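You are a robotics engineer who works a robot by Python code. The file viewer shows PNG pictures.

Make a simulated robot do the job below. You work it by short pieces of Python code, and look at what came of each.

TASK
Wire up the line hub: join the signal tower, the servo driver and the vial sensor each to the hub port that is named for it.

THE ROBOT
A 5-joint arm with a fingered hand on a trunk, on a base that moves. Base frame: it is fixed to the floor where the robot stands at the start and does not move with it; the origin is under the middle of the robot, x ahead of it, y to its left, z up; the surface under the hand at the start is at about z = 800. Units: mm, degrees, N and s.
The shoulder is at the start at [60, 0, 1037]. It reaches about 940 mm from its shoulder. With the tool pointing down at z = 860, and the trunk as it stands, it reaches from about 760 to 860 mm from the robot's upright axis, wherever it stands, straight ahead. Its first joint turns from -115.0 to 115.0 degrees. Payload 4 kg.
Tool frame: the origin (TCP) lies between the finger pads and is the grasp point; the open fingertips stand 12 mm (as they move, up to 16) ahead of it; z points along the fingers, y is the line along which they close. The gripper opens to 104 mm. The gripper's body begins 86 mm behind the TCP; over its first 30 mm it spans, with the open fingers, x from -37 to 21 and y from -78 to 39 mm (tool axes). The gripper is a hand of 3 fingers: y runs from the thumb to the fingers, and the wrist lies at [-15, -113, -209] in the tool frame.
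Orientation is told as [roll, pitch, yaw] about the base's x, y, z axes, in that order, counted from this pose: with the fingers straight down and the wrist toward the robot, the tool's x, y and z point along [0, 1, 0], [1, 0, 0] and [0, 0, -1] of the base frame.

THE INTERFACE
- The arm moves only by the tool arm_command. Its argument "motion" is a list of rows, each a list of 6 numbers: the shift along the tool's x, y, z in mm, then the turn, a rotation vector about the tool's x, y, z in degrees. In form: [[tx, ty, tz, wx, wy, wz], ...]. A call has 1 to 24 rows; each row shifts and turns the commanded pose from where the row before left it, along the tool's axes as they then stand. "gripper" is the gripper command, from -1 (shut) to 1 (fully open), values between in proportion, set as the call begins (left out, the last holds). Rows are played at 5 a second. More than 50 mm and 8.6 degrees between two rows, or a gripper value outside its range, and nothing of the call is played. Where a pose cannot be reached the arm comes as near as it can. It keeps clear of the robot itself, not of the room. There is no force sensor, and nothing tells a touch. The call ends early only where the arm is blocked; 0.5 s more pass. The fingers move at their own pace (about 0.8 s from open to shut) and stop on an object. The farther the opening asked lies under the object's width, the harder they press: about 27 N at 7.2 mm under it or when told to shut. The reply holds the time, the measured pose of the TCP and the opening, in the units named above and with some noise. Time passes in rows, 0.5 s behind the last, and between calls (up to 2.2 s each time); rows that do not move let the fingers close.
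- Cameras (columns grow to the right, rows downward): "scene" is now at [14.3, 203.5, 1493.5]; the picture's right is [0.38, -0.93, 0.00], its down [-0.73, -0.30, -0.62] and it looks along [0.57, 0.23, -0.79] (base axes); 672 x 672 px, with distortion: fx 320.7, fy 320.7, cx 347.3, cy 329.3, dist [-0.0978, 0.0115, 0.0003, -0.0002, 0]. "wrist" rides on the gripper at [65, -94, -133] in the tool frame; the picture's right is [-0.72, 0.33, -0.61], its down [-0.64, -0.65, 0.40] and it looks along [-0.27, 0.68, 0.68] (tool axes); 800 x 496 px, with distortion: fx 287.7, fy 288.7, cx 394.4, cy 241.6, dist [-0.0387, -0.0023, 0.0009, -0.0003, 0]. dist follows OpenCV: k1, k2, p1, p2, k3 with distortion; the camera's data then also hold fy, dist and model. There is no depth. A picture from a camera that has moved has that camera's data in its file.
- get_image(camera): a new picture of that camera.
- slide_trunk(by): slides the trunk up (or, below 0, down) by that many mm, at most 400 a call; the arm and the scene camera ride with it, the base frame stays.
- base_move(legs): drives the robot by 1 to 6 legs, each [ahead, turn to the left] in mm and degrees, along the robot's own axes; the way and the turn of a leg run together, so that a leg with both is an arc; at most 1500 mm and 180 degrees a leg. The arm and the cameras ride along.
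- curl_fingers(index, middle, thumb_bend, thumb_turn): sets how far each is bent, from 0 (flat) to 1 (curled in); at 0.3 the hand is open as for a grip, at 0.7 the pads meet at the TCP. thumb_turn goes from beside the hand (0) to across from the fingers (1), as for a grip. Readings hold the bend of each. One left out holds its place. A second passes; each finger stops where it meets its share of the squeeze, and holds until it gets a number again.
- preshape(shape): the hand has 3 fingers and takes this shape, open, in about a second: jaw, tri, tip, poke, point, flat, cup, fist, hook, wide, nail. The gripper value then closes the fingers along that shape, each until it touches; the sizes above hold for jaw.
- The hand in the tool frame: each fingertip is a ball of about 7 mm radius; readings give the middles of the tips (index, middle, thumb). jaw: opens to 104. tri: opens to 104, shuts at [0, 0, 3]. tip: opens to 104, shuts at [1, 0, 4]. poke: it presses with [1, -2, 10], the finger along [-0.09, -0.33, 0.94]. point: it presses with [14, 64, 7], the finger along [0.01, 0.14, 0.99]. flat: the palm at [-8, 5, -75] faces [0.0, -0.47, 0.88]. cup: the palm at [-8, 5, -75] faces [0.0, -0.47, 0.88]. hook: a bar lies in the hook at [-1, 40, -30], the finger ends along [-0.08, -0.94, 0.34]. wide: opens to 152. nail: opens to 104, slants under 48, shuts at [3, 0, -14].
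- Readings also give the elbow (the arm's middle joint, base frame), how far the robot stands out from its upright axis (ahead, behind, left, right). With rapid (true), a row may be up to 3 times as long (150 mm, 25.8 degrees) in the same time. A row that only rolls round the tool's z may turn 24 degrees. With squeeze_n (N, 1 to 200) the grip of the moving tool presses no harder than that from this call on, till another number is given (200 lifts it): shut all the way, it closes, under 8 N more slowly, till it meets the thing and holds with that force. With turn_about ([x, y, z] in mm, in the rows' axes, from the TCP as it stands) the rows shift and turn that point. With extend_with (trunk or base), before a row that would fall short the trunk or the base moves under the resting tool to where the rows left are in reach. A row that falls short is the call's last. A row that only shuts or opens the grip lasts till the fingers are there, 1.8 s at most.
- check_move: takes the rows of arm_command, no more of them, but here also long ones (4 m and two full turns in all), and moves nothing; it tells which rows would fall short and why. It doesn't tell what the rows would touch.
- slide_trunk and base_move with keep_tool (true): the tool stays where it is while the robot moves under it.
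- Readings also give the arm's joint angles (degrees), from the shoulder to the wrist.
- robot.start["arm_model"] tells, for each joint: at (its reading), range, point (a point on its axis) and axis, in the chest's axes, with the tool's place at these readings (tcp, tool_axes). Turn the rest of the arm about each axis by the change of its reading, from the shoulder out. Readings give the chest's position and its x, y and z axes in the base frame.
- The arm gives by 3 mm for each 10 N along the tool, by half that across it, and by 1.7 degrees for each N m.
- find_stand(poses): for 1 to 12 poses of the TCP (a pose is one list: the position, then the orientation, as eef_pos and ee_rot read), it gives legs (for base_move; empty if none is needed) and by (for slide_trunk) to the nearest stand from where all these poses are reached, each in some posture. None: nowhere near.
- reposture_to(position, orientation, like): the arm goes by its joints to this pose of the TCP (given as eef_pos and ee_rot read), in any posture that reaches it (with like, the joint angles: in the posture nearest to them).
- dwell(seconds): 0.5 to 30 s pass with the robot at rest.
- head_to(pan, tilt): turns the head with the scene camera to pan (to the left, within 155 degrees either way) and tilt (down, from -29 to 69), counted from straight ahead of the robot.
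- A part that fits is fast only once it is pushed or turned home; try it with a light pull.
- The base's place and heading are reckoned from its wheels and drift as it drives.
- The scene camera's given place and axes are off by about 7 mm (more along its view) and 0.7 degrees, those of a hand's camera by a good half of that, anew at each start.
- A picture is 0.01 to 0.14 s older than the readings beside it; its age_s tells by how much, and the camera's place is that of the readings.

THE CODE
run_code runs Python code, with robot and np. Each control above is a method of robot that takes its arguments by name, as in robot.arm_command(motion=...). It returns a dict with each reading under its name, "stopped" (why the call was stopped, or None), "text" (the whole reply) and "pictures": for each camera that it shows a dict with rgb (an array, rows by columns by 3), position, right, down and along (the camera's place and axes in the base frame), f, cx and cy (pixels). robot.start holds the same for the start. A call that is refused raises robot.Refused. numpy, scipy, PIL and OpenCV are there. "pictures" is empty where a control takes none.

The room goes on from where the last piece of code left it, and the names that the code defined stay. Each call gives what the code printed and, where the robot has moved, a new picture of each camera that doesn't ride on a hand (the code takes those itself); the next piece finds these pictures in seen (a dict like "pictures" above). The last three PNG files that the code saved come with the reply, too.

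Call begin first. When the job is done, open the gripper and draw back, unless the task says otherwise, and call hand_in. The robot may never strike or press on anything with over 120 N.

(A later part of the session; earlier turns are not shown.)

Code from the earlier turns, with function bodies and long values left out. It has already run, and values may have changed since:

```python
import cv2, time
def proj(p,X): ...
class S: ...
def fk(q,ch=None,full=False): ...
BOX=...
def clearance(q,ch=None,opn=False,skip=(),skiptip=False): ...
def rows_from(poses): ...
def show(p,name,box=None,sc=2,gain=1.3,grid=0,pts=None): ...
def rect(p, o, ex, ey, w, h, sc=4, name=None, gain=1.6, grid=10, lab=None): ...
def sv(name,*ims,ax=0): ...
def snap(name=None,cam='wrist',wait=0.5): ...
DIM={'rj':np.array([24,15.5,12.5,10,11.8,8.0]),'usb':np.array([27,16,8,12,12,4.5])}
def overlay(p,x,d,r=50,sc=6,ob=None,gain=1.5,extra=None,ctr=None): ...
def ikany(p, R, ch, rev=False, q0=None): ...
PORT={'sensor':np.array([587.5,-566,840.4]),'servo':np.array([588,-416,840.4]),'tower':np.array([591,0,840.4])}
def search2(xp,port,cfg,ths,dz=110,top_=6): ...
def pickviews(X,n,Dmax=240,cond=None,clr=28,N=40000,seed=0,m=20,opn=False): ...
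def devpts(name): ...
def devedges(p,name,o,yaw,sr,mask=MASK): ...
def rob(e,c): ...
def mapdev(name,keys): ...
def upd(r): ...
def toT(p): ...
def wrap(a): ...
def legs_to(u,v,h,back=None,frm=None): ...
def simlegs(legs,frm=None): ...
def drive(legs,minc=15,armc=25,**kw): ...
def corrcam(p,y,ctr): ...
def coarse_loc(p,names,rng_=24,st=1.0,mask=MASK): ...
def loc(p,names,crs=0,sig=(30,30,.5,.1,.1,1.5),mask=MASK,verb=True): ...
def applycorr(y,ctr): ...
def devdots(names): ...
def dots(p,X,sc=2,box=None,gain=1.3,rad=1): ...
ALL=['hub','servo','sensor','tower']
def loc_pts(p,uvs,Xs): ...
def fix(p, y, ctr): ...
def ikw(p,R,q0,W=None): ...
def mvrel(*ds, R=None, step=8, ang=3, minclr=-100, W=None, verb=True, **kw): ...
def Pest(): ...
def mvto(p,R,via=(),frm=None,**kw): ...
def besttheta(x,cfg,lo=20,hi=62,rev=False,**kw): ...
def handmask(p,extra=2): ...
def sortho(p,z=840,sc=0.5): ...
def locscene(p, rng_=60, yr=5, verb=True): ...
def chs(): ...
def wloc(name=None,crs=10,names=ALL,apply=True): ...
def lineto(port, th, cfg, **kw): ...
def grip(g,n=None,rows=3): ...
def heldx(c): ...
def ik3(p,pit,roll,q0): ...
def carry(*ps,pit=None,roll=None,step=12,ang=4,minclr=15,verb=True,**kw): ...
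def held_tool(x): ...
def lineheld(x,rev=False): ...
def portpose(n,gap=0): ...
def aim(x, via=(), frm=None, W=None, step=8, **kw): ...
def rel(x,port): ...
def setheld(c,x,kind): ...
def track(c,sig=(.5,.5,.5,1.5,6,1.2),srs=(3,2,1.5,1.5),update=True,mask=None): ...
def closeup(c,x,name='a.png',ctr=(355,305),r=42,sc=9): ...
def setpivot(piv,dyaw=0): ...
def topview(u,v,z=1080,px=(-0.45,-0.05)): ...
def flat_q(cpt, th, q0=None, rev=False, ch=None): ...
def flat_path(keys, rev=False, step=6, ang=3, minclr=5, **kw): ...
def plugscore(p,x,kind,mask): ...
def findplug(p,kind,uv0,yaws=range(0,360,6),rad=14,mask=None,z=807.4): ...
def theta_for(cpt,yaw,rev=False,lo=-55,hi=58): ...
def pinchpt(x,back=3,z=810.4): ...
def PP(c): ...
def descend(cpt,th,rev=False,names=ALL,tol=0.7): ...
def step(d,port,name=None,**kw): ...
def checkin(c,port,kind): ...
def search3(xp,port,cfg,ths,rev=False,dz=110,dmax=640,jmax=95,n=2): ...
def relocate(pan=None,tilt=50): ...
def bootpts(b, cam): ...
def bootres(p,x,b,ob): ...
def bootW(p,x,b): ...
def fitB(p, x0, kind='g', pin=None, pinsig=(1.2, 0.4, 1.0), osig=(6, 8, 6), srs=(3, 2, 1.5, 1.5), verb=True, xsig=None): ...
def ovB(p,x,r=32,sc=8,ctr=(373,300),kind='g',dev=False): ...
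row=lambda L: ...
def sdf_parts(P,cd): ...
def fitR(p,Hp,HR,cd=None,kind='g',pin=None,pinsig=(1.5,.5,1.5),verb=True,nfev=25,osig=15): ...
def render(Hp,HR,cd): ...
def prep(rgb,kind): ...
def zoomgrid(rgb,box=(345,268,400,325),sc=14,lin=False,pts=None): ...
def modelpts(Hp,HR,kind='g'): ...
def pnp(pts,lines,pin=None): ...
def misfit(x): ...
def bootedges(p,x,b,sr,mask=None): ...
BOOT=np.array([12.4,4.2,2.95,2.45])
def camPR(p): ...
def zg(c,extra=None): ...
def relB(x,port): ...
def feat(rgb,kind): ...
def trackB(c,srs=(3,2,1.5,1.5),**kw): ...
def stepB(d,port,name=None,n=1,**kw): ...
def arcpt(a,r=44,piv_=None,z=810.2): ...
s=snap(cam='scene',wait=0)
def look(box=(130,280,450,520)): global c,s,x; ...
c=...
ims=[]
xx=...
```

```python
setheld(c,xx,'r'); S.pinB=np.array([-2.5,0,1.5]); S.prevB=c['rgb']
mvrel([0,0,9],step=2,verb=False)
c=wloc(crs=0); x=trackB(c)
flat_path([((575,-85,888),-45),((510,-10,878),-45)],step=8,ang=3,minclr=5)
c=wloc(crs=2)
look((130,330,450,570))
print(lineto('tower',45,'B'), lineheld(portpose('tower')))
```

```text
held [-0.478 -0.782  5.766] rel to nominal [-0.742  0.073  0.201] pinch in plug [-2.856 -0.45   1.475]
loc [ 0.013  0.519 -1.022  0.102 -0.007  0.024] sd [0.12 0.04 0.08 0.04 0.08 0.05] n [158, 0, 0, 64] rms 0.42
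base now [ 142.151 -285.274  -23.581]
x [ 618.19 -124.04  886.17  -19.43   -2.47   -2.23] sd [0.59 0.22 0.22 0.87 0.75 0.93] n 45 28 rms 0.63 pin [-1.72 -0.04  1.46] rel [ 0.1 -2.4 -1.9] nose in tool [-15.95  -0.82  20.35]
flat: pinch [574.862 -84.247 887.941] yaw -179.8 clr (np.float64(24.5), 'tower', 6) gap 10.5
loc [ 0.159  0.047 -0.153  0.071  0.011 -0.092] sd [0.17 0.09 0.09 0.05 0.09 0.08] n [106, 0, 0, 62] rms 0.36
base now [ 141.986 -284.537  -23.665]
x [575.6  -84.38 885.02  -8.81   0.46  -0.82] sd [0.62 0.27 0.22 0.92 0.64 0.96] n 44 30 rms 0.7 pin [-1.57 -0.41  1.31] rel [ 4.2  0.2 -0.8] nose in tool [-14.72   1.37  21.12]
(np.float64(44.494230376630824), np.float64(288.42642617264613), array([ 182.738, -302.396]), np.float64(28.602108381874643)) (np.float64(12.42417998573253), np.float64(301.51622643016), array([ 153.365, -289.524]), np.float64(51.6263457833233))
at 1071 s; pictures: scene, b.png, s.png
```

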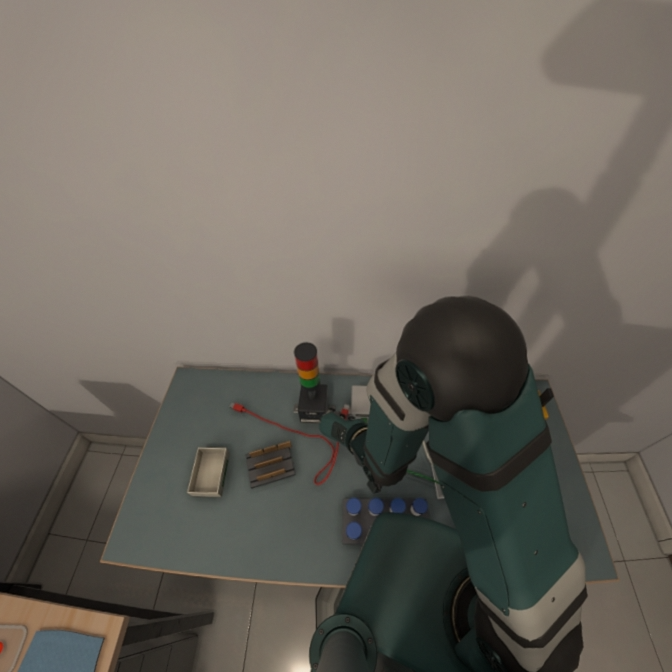

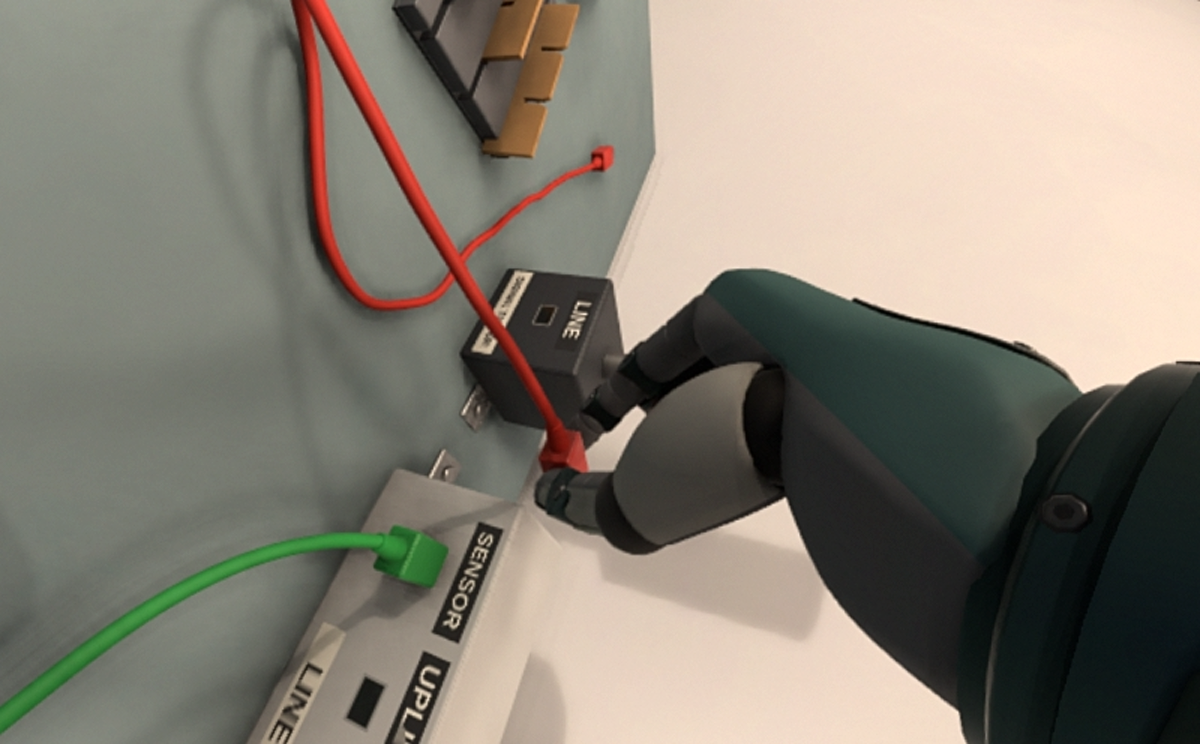

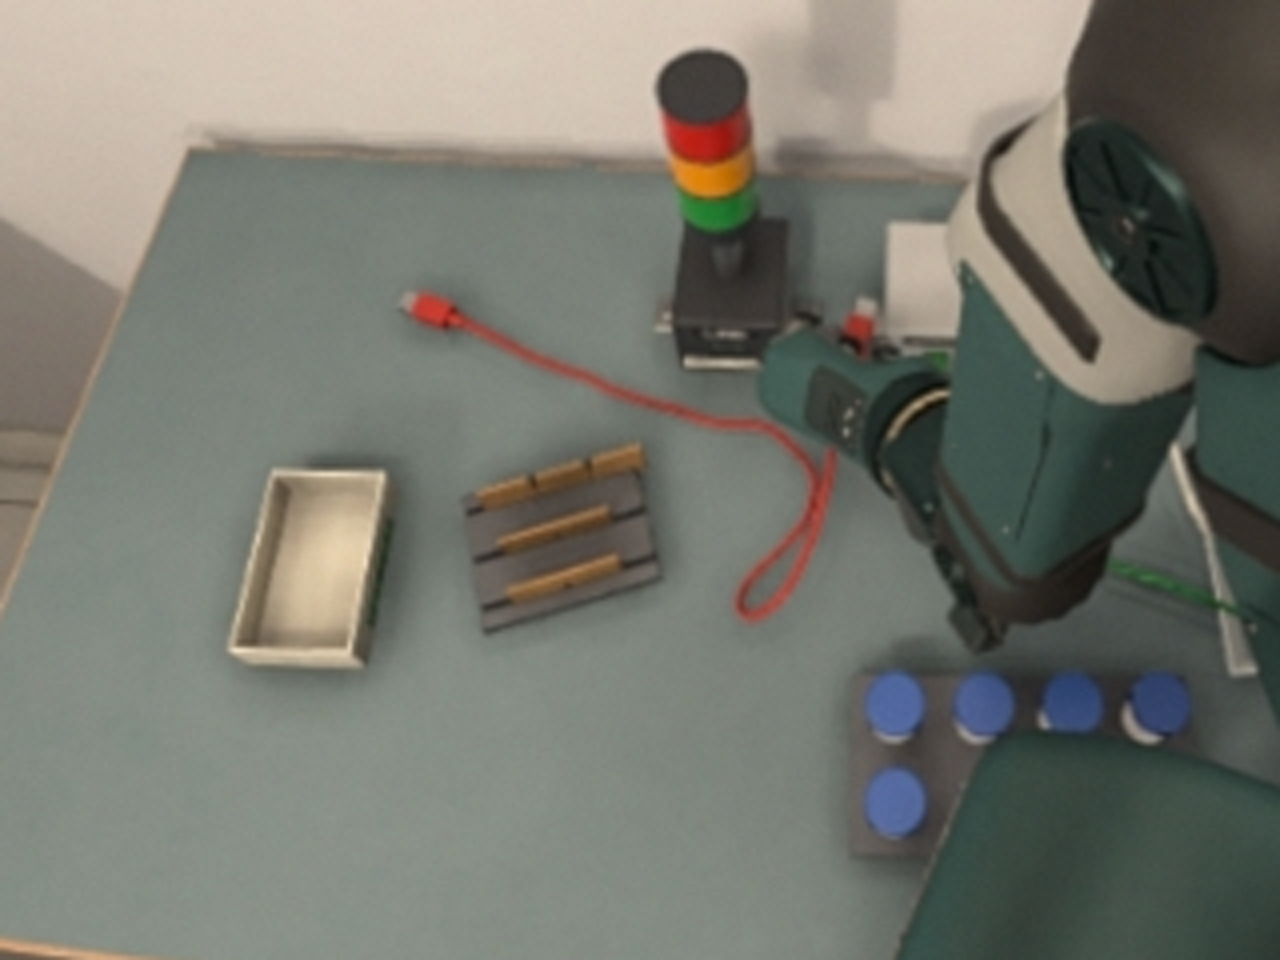

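```python
print(S.q)
q=S.q.astype(float).copy(); poses=[fk(q)]
for t in np.linspace(0,1,9)[1:]:
    q,yw=flat_q(np.array([575,-85,888])*(1-t)+np.array([510,-10,878])*t,-45,q); poses.append(fk(q)); print(q.round(1))
r=robot.check_move(motion=rows_from(poses)); print(r['text'])
```

```text
[-57.6  35.  145.2 -55.6 -58.8]
[-59.1  35.3 145.7 -56.5 -58.9]
[-60.7  35.5 145.9 -57.  -58.9]
[-62.4  35.8 146.  -57.4 -58.9]
[-64.   36.1 146.1 -57.8 -58.9]
[-65.7  36.3 146.1 -58.1 -58.9]
[-67.3  36.6 146.1 -58.3 -58.9]
[-69.   36.9 146.  -58.5 -58.9]
[-70.6  37.2 145.8 -58.7 -58.9]
would fall short: row 1, 2, 3, 4, 5, 6, 7, 8 (row 1: the arm would meet the robot's body; short by 12.0 mm and 2.0 degrees; the last pose is in reach with the trunk moved by 150.0 mm; with extend_with the robot looks for a place from which the rows are in reach)
fingertips at the last pose, as now bent (base frame): [[307.0, 437.0, 875.0], [297.0, 397.0, 925.0], [328.0, 420.0, 877.0]]
at 1071 s; pictures: scene
```

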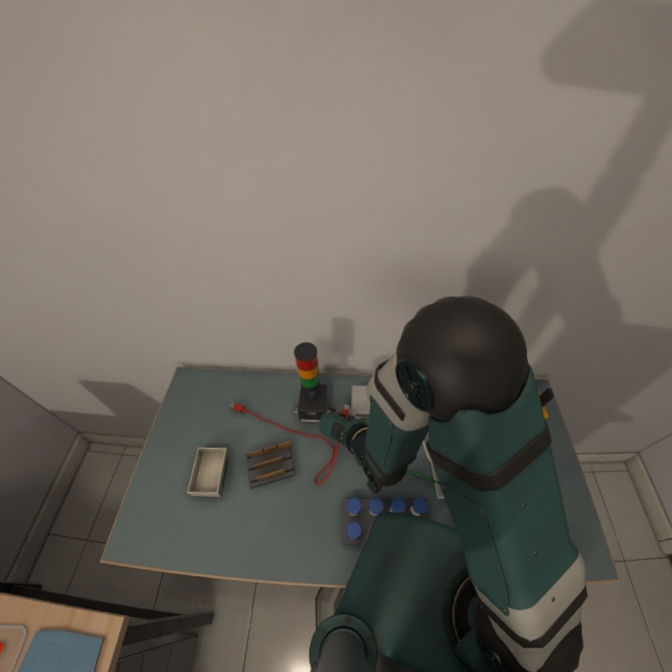

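```python
def chk(keys,th=-45):
    q=S.q.astype(float).copy(); poses=[fk(q)]; cur=PP(snap(wait=0)); cm=(1e9,)
    for k in keys:
        k=np.array(k,float)
        for t in np.linspace(0,1,6)[1:]:
            q,yw=flat_q(cur*(1-t)+k*t,th,q); poses.append(fk(q)); cc=clearance(q,skiptip=True); cm=min(cm,cc,key=lambda t:t[0])
        cur=k; print(k,q.round(1),cm)
    r=robot.check_move(motion=rows_from(poses)); print(r['text'][:300])
chk([(572,-60,888),(545,-5,886)])
flat_path([((572,-60,888),-45),((545,-5,886),-45)],step=8,ang=3,minclr=5)
c=wloc(crs=2)
look((130,330,450,570))
print(lineto('tower',45,'B'), lineheld(portpose('tower')))
```

```text
[572. -60. 888.] [-60.4  35.3 143.6 -54.5 -58.9] (np.float64(31.1), 'tower', 6)
[545.  -5. 886.] [-67.8  36.1 141.4 -53.1 -58.9] (np.float64(31.1), 'tower', 6)
every row is in reach
fingertips at the last pose, as now bent (base frame): [[324.0, 468.0, 883.0], [312.0, 430.0, 934.0], [344.0, 450.0, 885.0]]
flat: pinch [544.723  -4.959 884.577] yaw 177.4 clr (np.float64(30.8), 'tower', 6) gap 9.8
loc [-1.018 -0.813  0.355  0.004  0.     0.204] sd [0.64 0.34 0.34 0.1  0.1  0.42] n [0, 0, 0, 64] rms 0.47
base now [ 141.968 -286.771  -23.461]
x [545.07  -5.84 882.41   0.78   1.3    0.67] sd [0.59 0.37 0.23 1.37 0.86 0.95] n 42 31 rms 0.67 pin [-2.53  0.08  1.41] rel [3.2 1.4 0.4] nose in tool [-15.05   0.65  22.23]
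(np.float64(43.02813403635509), np.float64(290.21188829487204), array([ 181.439, -303.902]), np.float64(27.650868311811507)) (np.float64(6.826995674286122), np.float64(304.1099189419897), array([ 148.231, -289.489]), np.float64(53.76630648980637))
at 1074 s; pictures: scene, b.png, s.png
```

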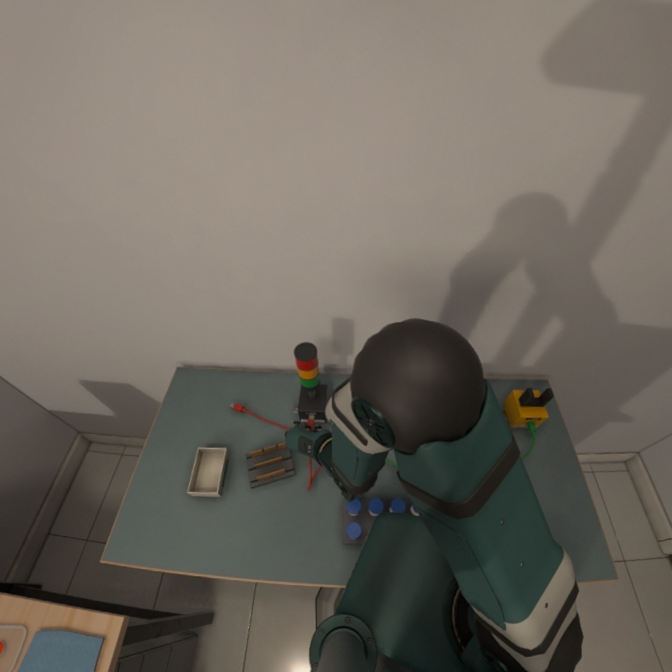

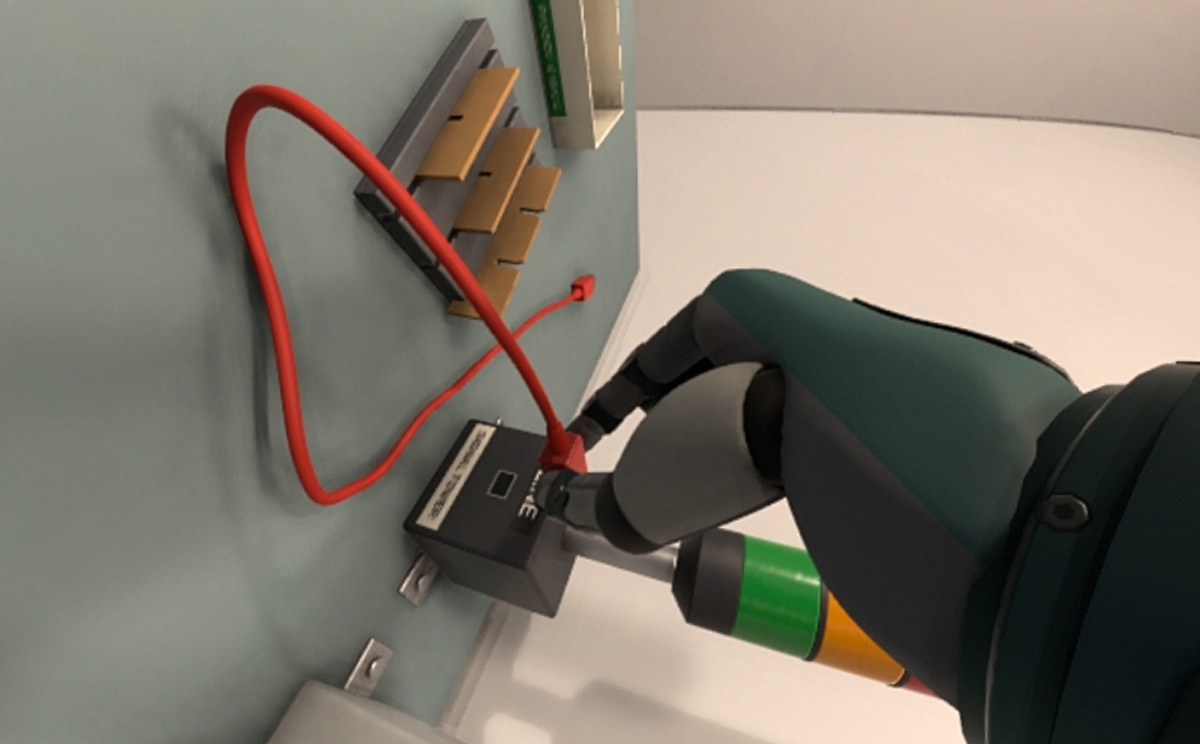

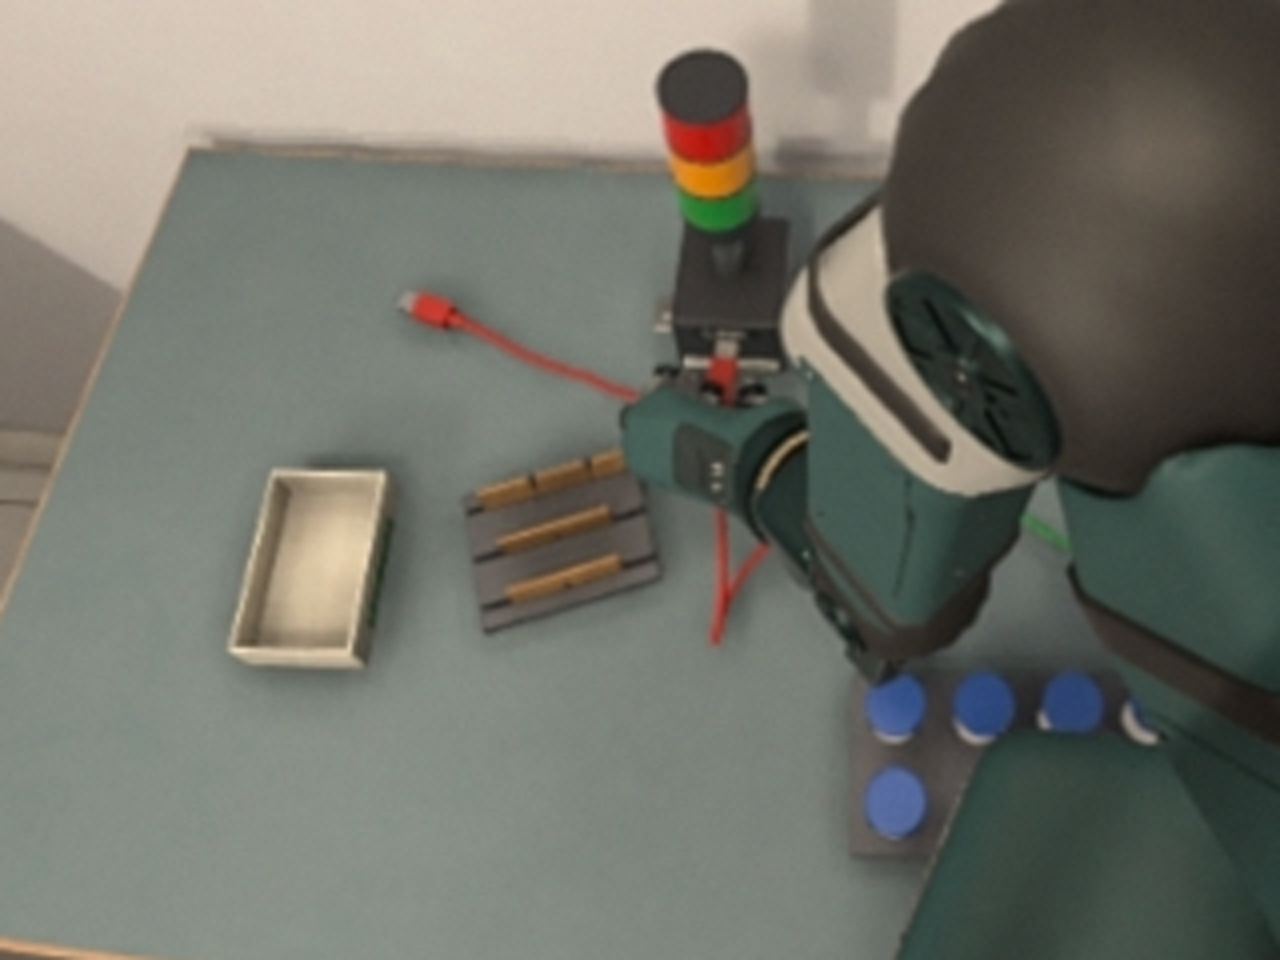

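```python
print(c['tips'],S.r['finger_gap']); print(S.r['text'])
closeup(c,x,'a.png',ctr=(378,305),r=36,sc=11)
show(s,'s.png',(295,405,330,440),sc=24,gain=1.7)
```

```text
[[  0.1  12.9   3.9]
 [ -8.   -2.5 -56.8]
 [  1.4 -14.    3.1]] 9.8
t: 1074.4
eef_pos: [332.9, 457.4, 885.9]
ee_rot: [-45.1, -0.1, 140.8]
finger_gap: 9.8
shape: tip
bend: [0.64, 0.99, 0.66, 1.0]
fingertips: [[0.1, 12.9, 3.9], [-8.0, -2.5, -56.8], [1.4, -14.0, 3.1]]
joint angles: [-67.9, 36.3, 0.0, 141.4, 0.0, -53.6, -58.8]
elbow: [342.3, 226.9, 1399.1]
trunk travel left (down, up): [-660.0, 330.0]
robot x, y, heading: [322.6, -30.7, 29.6]
stands out: [286.0, 286.0, 448.0, 326.0]
chest position: [319.2, -30.1, 1147.1]
chest axes: [[0.8683, 0.496, 0.0], [-0.496, 0.8683, -0.0002], [-0.0001, 0.0002, 1.0]]
head pan, tilt: [25.6, 49.9]
at 1074 s; pictures: a.png, s.png
```

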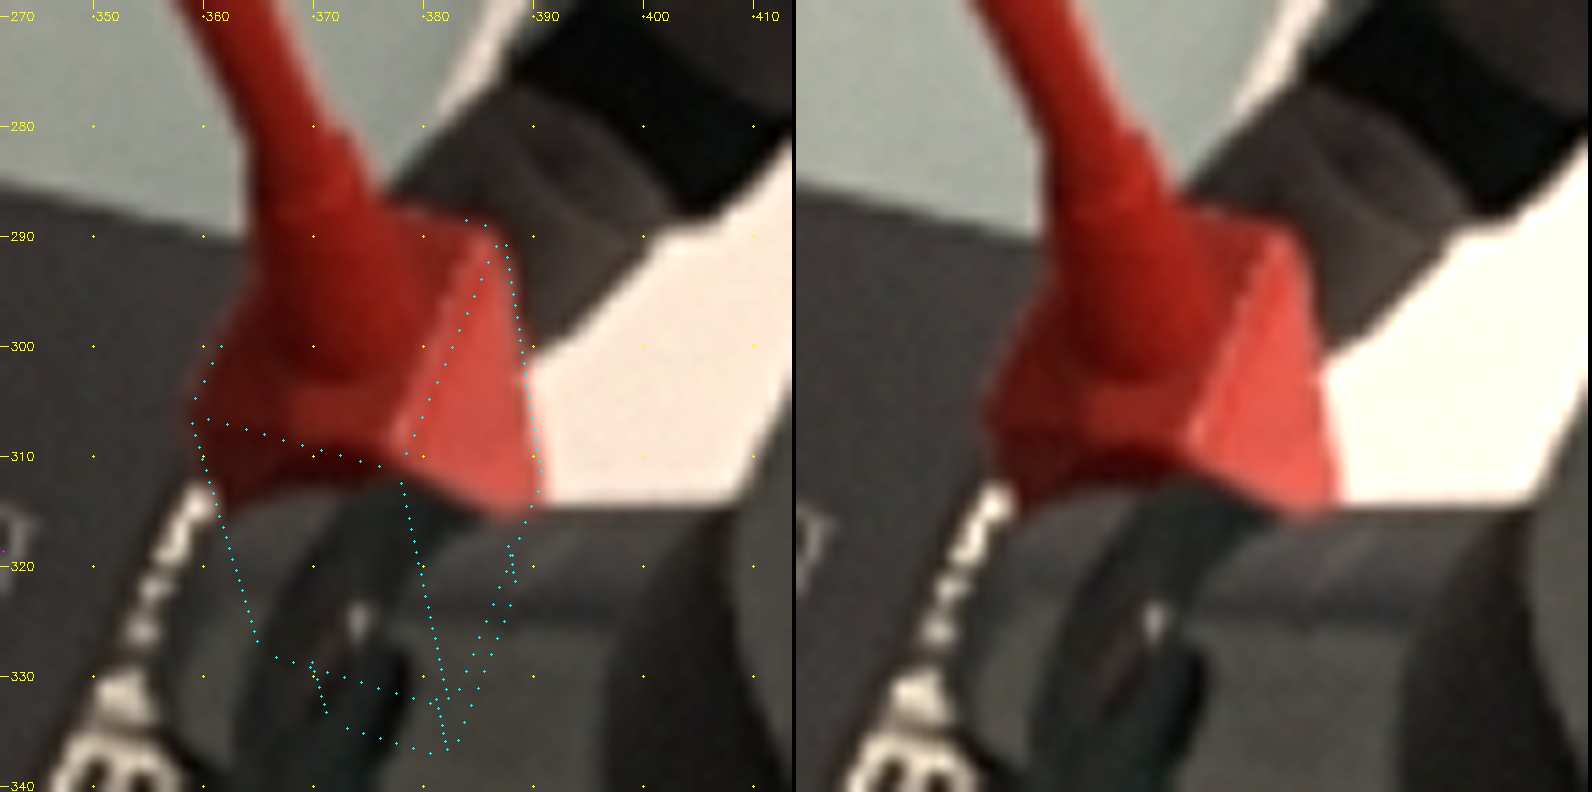

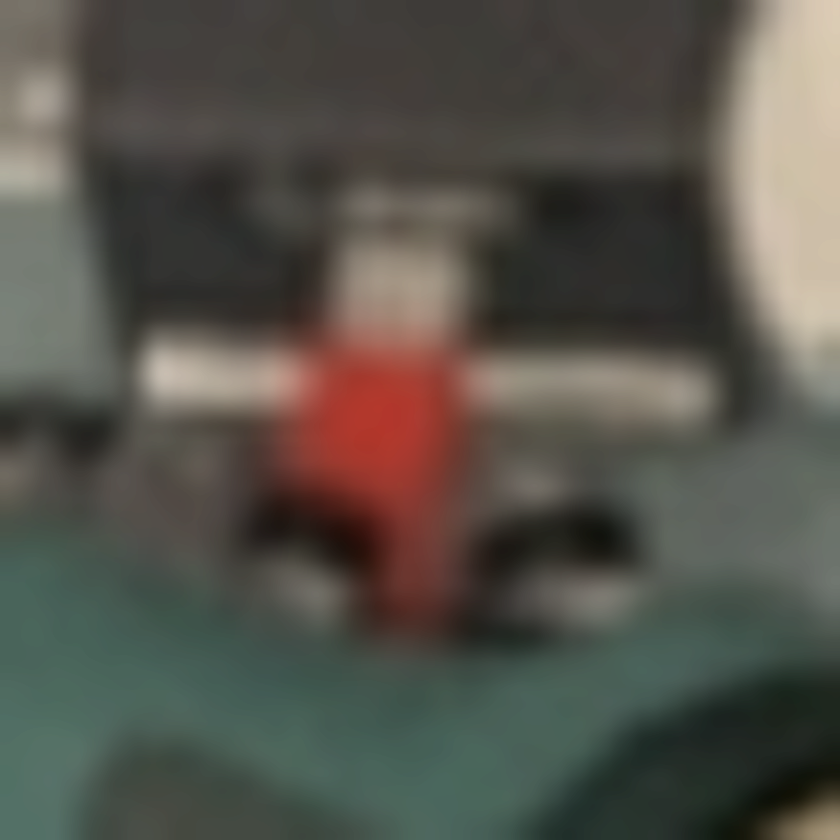

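```python
mvrel([-10,10,0],step=4,verb=False)
drive([[25,0]],minc=15,armc=15)
p=snap(); c,y,ctr=loc(p,ALL,crs=3,sig=(4,4,.5,.1,.1,.15)); applycorr(y,ctr)
x=trackB(c); print(misfit(portpose('tower',5)))
```

```text
legs [[25.0, 0.0]] base clr 40 arm clr (np.float64(26.1), 'towerb', 0)
stopped None base [ 165.815 -297.779  -23.528] want [ 164.901 -296.725  -23.464]
loc [ 0.664 -0.052  0.218  0.012  0.009 -0.008] sd [0.48 0.25 0.29 0.09 0.1  0.14] n [0, 0, 0, 64] rms 0.47
base now [ 166.836 -297.974  -23.536]
x [559.99  -5.89 883.05   2.52   2.13   1.47] sd [0.58 0.37 0.23 1.08 0.68 1.01] n 39 31 rms 0.64 pin [-2.44  0.01  1.52] rel [3.8 1.7 0.8] nose in tool [-14.85   1.03  22.29]
(array([1.2, 1.2, 2.3]), array([-69.2,  45.4, 136.7, -58.4, -59. ]))
at 1077 s; pictures: scene
```

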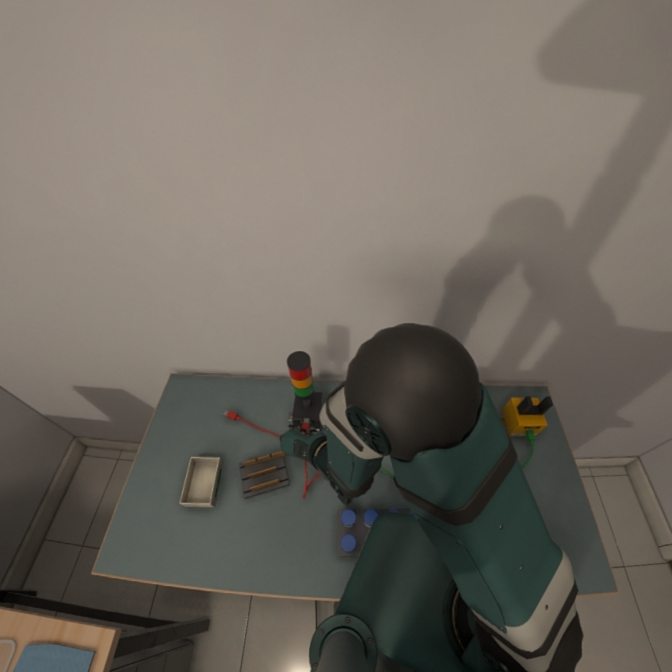

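```python
xt=portpose('tower',22)+[0,0,16,0,0,0]
aim(xt,via=[c['P']+[-6,3,-2]],frm=c,step=3,W=np.diag([1.3,.6,1.2]),minclr=8)
c,x,t=stepB([0,0,0],'tower','t16',n=2)
sv('a.png',zg(c,devdots(ALL)),show(c,None,(343,268,403,345),sc=9,gain=1.7),ax=1)
show(c,'b.png',(200,150,500,420),sc=4,gain=1.5,pts=proj(c,devdots(['tower'])[::4]))
```

```text
aim misfit (roll,pitch,yaw) [1.1 2.7 2.3] q [-70.4  40.1 139.2 -53.1 -56.4]
mv [ -5.616   4.215 -25.064] rot err [-0.  0. -0.] clr (np.float64(34.5), 'vials', 13) p [550.107  -0.818 861.6  ] gap 12.0
TCP [-37.89   0.19  21.92] tips [[0.9, 12.3, 4.1], [-0.2, -13.1, 3.8]] 12.0
x [555.53  -1.24 857.99   1.44   2.58  -2.  ] sd [0.55 0.35 0.24 1.05 0.77 0.89] n 44 29 rms 0.6 pin [-2.58  0.12  0.88] rel [ 2.8 -0.3 -2.1] nose in tool [-16.27   0.55  21.64]
  tip [-9.3   0.22 16.71] body front [-20.59   0.01  17.22] ypr [ 1.1  2.6 -2. ]
TCP [-37.93   0.17  21.92] tips [[0.9, 12.3, 4.1], [-0.2, -13.1, 3.8]] 12.0
x [555.34  -1.07 857.87   2.63   3.26  -1.67] sd [0.57 0.39 0.26 1.49 0.95 0.92] n 47 30 rms 0.59 pin [-2.3   0.01  0.97] rel [ 4.   0.4 -1.9] nose in tool [-15.87   1.21  21.79]
  tip [-9.52  0.89 16.3 ] body front [-20.79   0.44  16.95] ypr [ 2.3  3.3 -1.7]
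at 1081 s; pictures: scene, a.png, b.png
```

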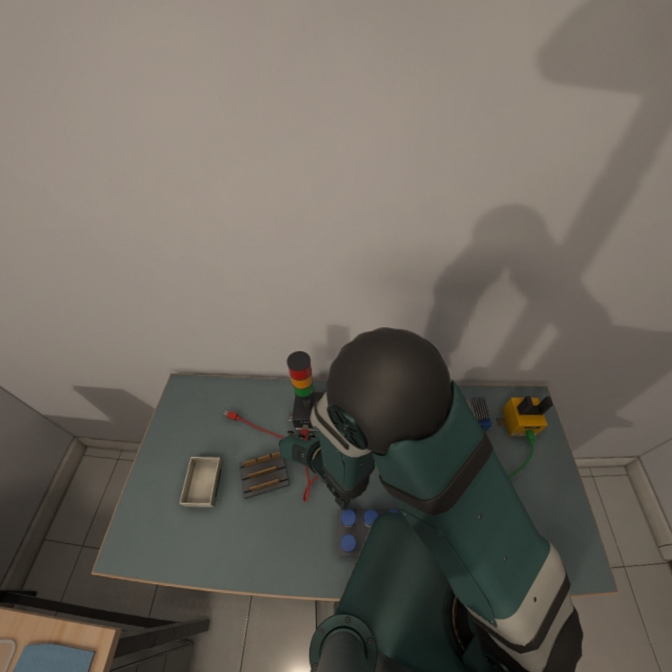

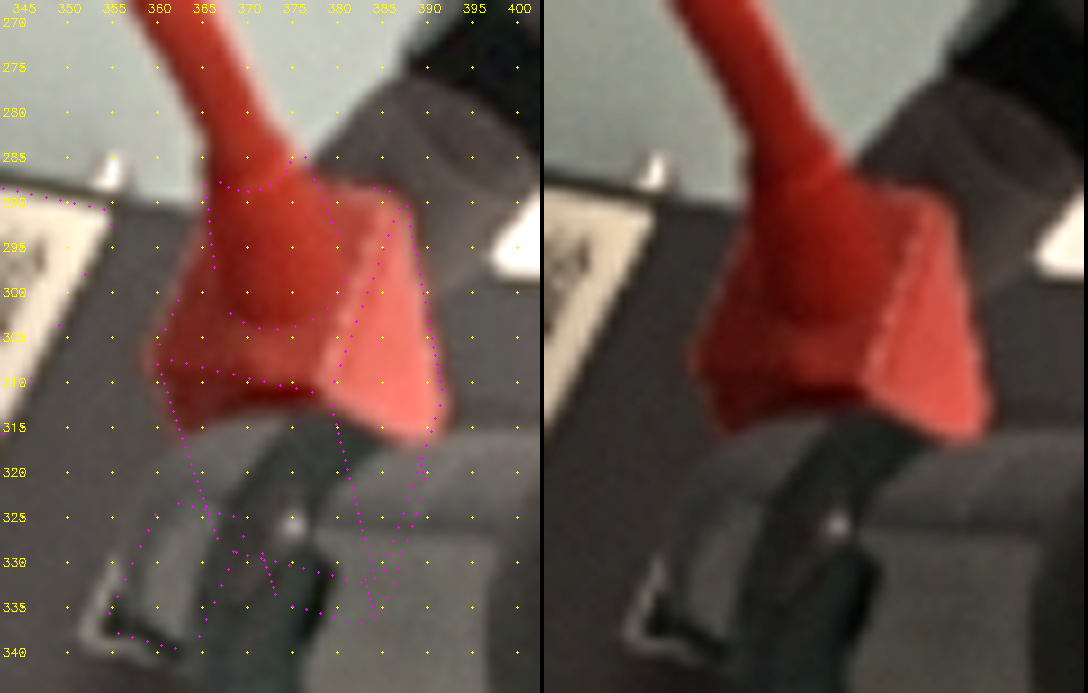

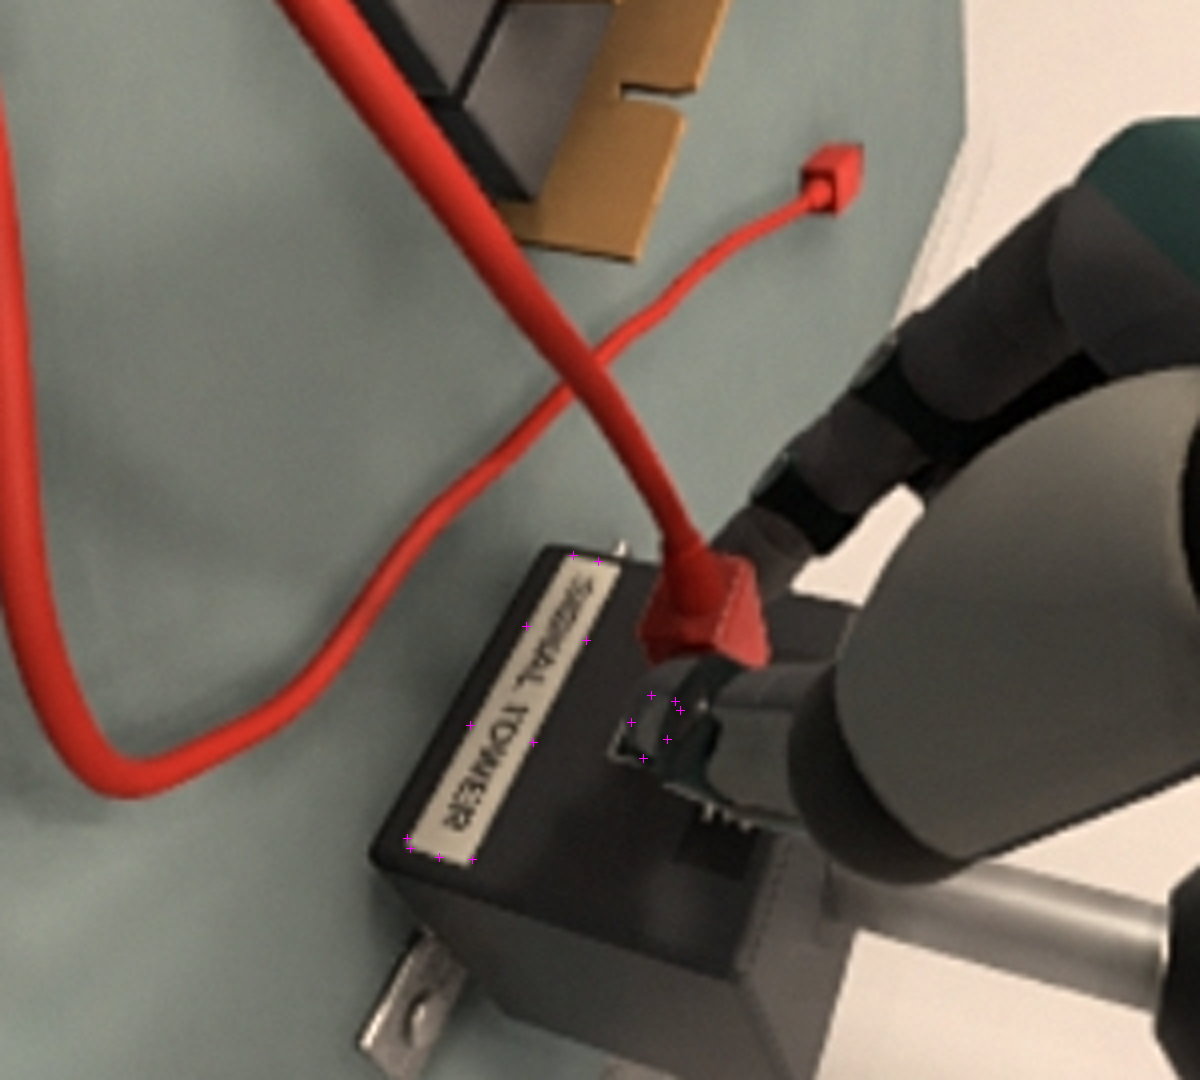

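```python
c,x,t=stepB([4,-0.3,-16.3],'tower','t0',n=2,step=3)
print(clearance(S.q,skiptip=True),clearance(S.q,skiptip=True,skip=('vials',)))
sv('a.png',zg(c,devdots(ALL)),show(c,None,(343,268,403,345),sc=9,gain=1.7),ax=1)
s=snap(cam='scene',wait=0); show(s,'s.png',(270,400,400,540),sc=7,gain=1.7)
```

```text
TCP [-34.64   0.31   5.88] tips [[0.9, 12.3, 4.1], [-0.2, -13.1, 3.8]] 12.0
x [558.83  -1.1  841.81   1.53   2.66  -0.86] sd [0.57 0.38 0.26 1.39 0.94 0.97] n 37 30 rms 0.61 pin [-2.4   0.15  1.01] rel [ 3.1 -0.  -0.9] nose in tool [-16.13   0.75  21.83]
  tip [-6.    0.38  0.5 ] body front [-17.29   0.15   1.02] ypr [ 1.2  2.7 -0.9]
TCP [-34.55   0.34   5.83] tips [[0.9, 12.3, 4.1], [-0.2, -13.1, 3.8]] 12.0
x [558.47  -0.8  841.42   2.54   4.     1.15] sd [0.6  0.39 0.26 1.52 0.94 1.05] n 40 27 rms 0.62 pin [-1.97 -0.04  1.32] rel [4.2 1.3 1.1] nose in tool [-15.18   1.39  22.12]
  tip [-6.41  1.11 -0.45] body front [-17.67   0.68   0.33] ypr [2.2 4.  1.2]
(np.float64(17.6), 'vials', 13) (np.float64(22.9), 'pcb', 6)
at 1084 s; pictures: scene, a.png, s.png
```

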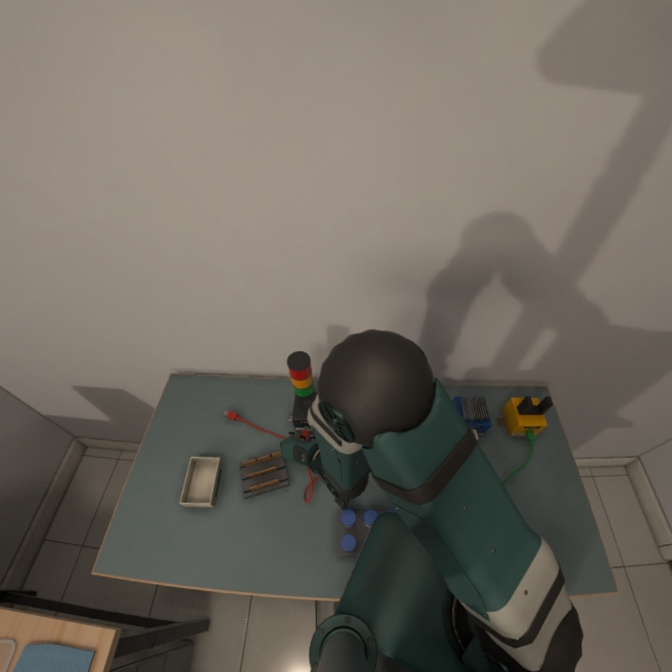

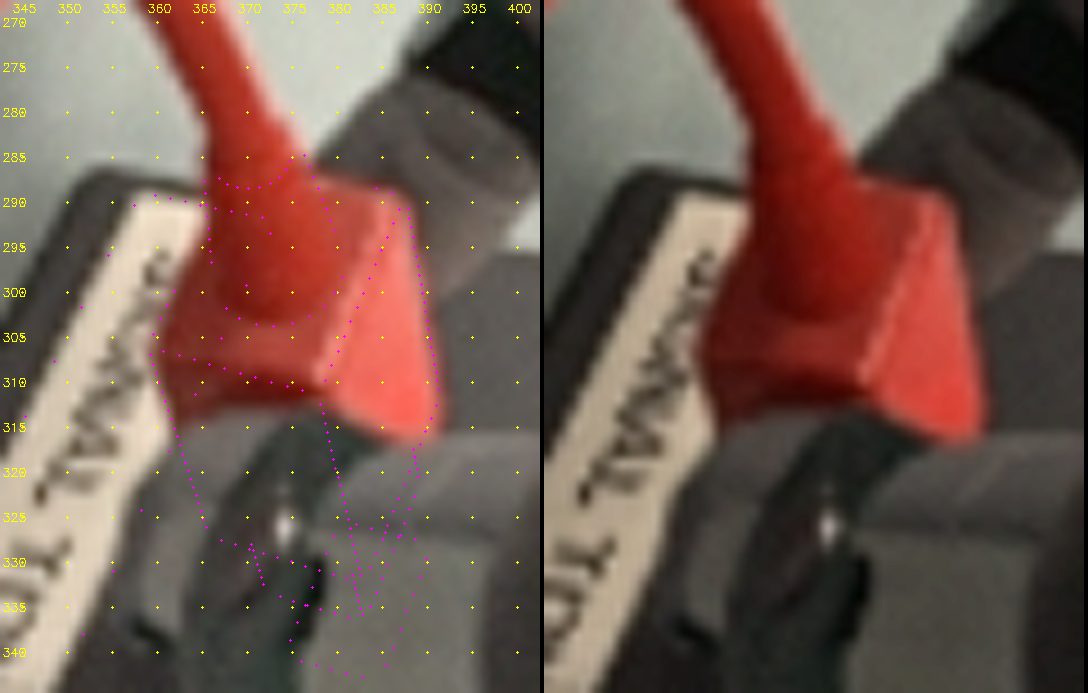

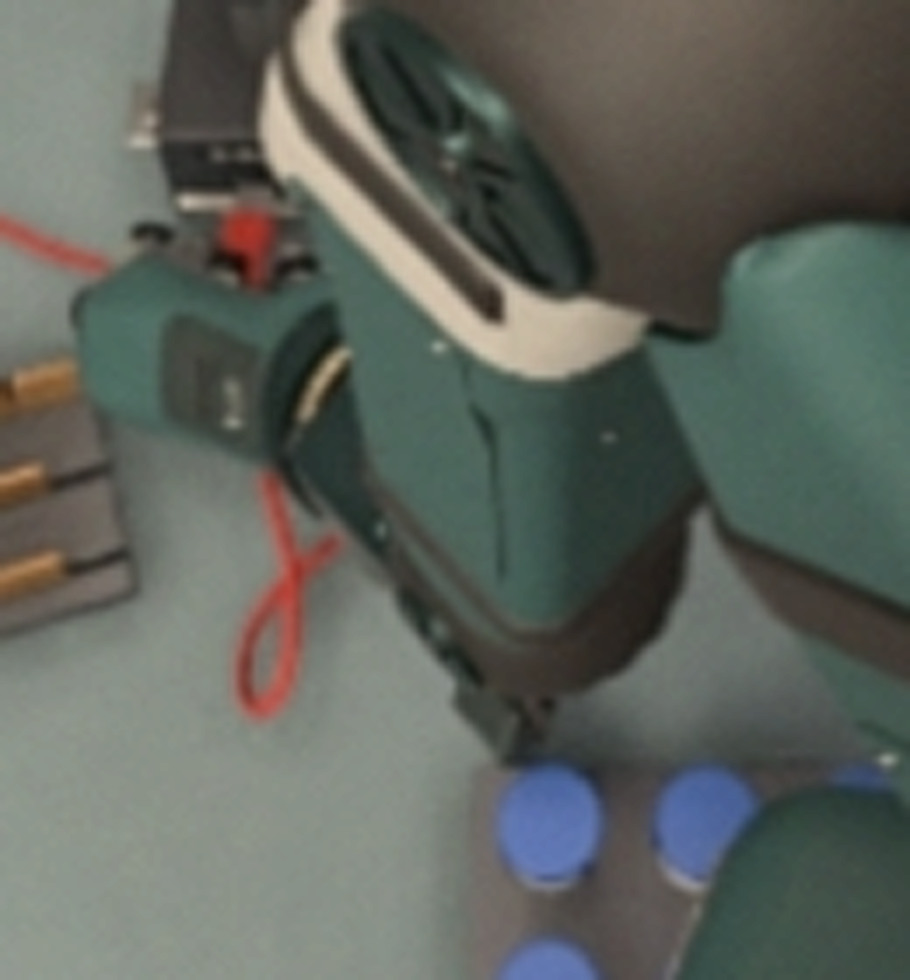

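```python
ims=[]
for d in ([5,-0.3,0],[3,0,0],[3,0,0]):
    c,x,t=stepB(d,'tower',n=1); ims.append(zg(c,devdots(ALL))); print('   S.p',S.p-PORT['tower'])
sv('a.png',*[cv2.resize(np.array(i),None,fx=.95,fy=.95) for i in ims],ax=1)
```

```text
TCP [-29.84  -0.47   6.01] tips [[1.3, 13.2, 4.3], [0.9, -14.4, 3.0]] 12.6
x [562.4   -1.86 841.79   1.14   3.87  -0.52] sd [0.57 0.36 0.24 1.2  0.79 0.95] n 45 30 rms 0.59 pin [-1.51  0.02  1.04] rel [ 3.   1.4 -0.3] nose in tool [-14.71   0.7   21.5 ]
  tip [-2.46 -0.57 -0.03] body front [-13.74  -0.72   0.73] ypr [ 0.8  3.9 -0.5]
   S.p [-30.533  -0.409   5.7  ]
TCP [-28.05  -0.65   6.69] tips [[0.7, 12.4, 3.8], [0.7, -13.9, 2.1]] 12.4
x [563.84  -1.87 842.53   2.96   4.24   0.54] sd [0.64 0.38 0.25 1.52 0.94 0.98] n 46 29 rms 0.64 pin [-1.48 -0.2   1.29] rel [5.1 1.8 0.7] nose in tool [-14.32   1.65  21.3 ]
  tip [-1.05  0.17  0.56] body front [-12.31  -0.34   1.39] ypr [2.6 4.2 0.5]
   S.p [-27.333  -0.013   7.9  ]
TCP [-26.08  -0.96   6.8 ] tips [[0.7, 12.4, 3.8], [0.7, -13.9, 2.1]] 12.3
x [565.15  -2.04 842.58   4.24   5.08   1.01] sd [0.62 0.38 0.26 1.42 0.88 0.96] n 51 31 rms 0.66 pin [-1.01 -0.41  1.55] rel [6.3 2.7 1.3] nose in tool [-13.52   2.27  21.08]
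  tip [0.19 0.53 0.26] body front [-11.04  -0.23   1.26] ypr [3.9 5.1 1. ]
   S.p [-25.054  -1.056   6.7  ]
at 1088 s; pictures: scene, a.png
```

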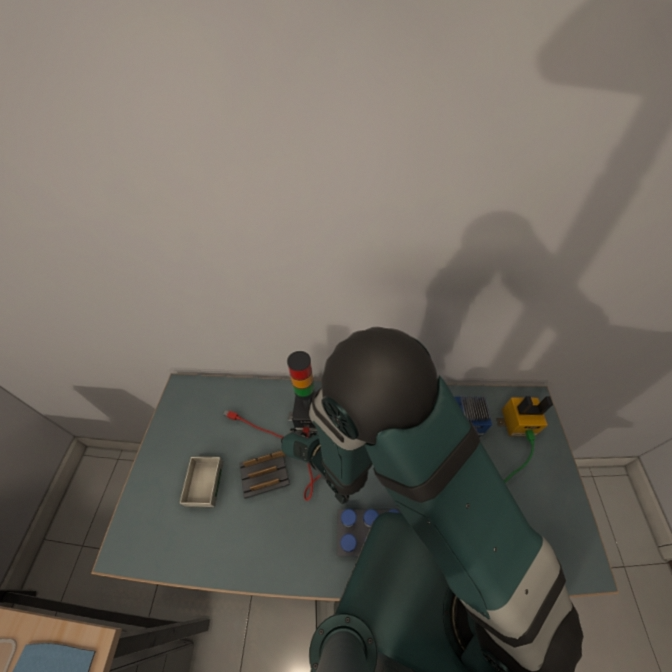

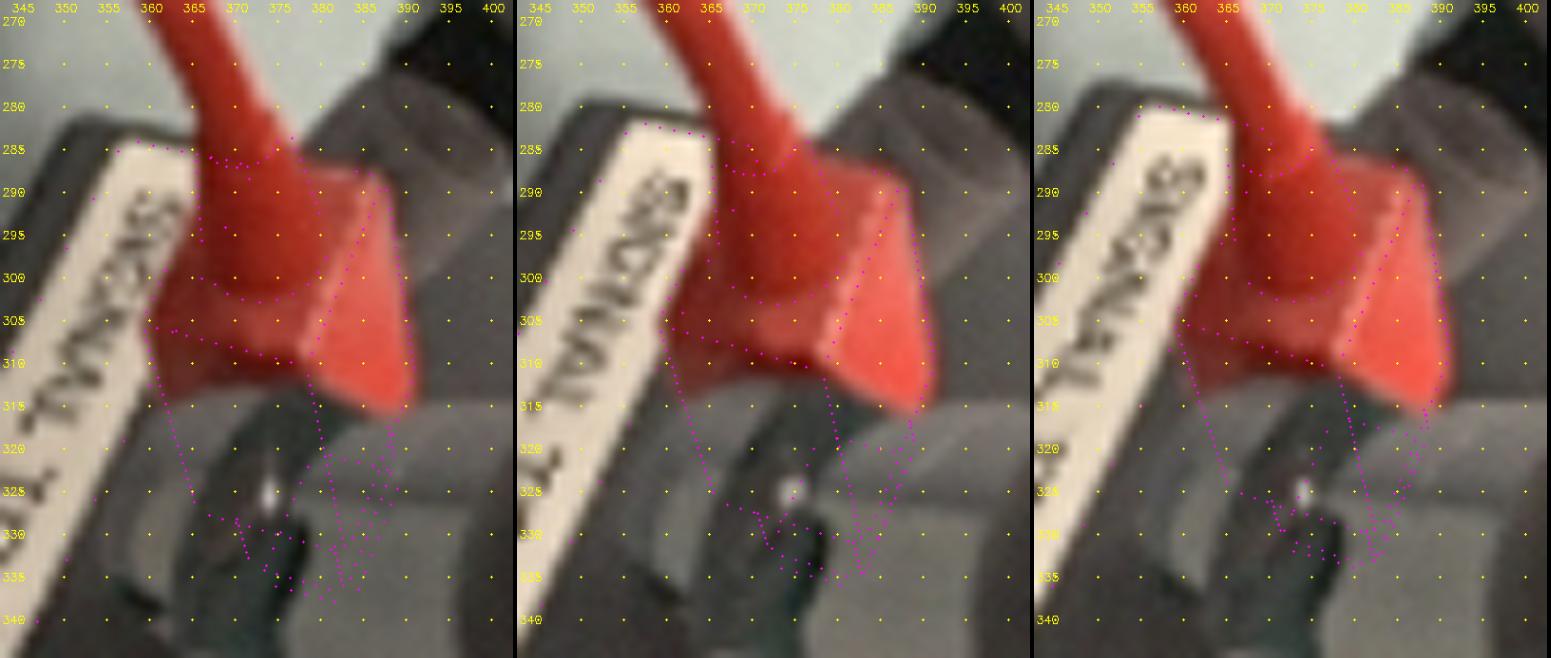

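```python
c,x,t=stepB([-6,0,0],'tower','t1',n=1)
ss=[snap(cam='scene',wait=0) for _ in range(6)]; s=dict(ss[0]); s['rgb']=np.mean([k['rgb'] for k in ss],0).round().astype(np.uint8)
print(s['position'])
a=rect(s,[580,0,844],[0,-1,0],[1,0,0],100,90,8,gain=2.0); b=rect(s,[588.8,0,836],[0,-1,0],[0,0,1],100,90,8,gain=2.0)
sv('t.png',a,b,ax=1)
R=c['Rt']; print('hand yaw',np.degrees(np.arctan2(R[1,1],R[0,1]))-90,'roll',np.degrees(np.arcsin(R[2,1])),'theta',np.degrees(np.arcsin(R[2,0])))
```

```text
TCP [-29.71  -1.36   6.2 ] tips [[0.2, 12.7, 4.2], [-0.1, -14.3, 3.6]] 13.1
x [562.92  -2.94 842.58   2.55   2.77  -0.34] sd [0.59 0.37 0.25 1.33 0.89 0.97] n 46 29 rms 0.56 pin [-1.8   0.01  0.87] rel [ 4.5  0.3 -0.2] nose in tool [-15.7    1.11  21.  ]
  tip [-1.93 -1.05  1.22] body front [-13.21  -1.49   1.77] ypr [ 2.2  2.8 -0.3]
[ 262.261 -111.839 1606.   ]
hand yaw -1.9321543347378025 roll -0.37661245169671487 theta -42.509244753713084
at 1090 s; pictures: scene, t.png
```

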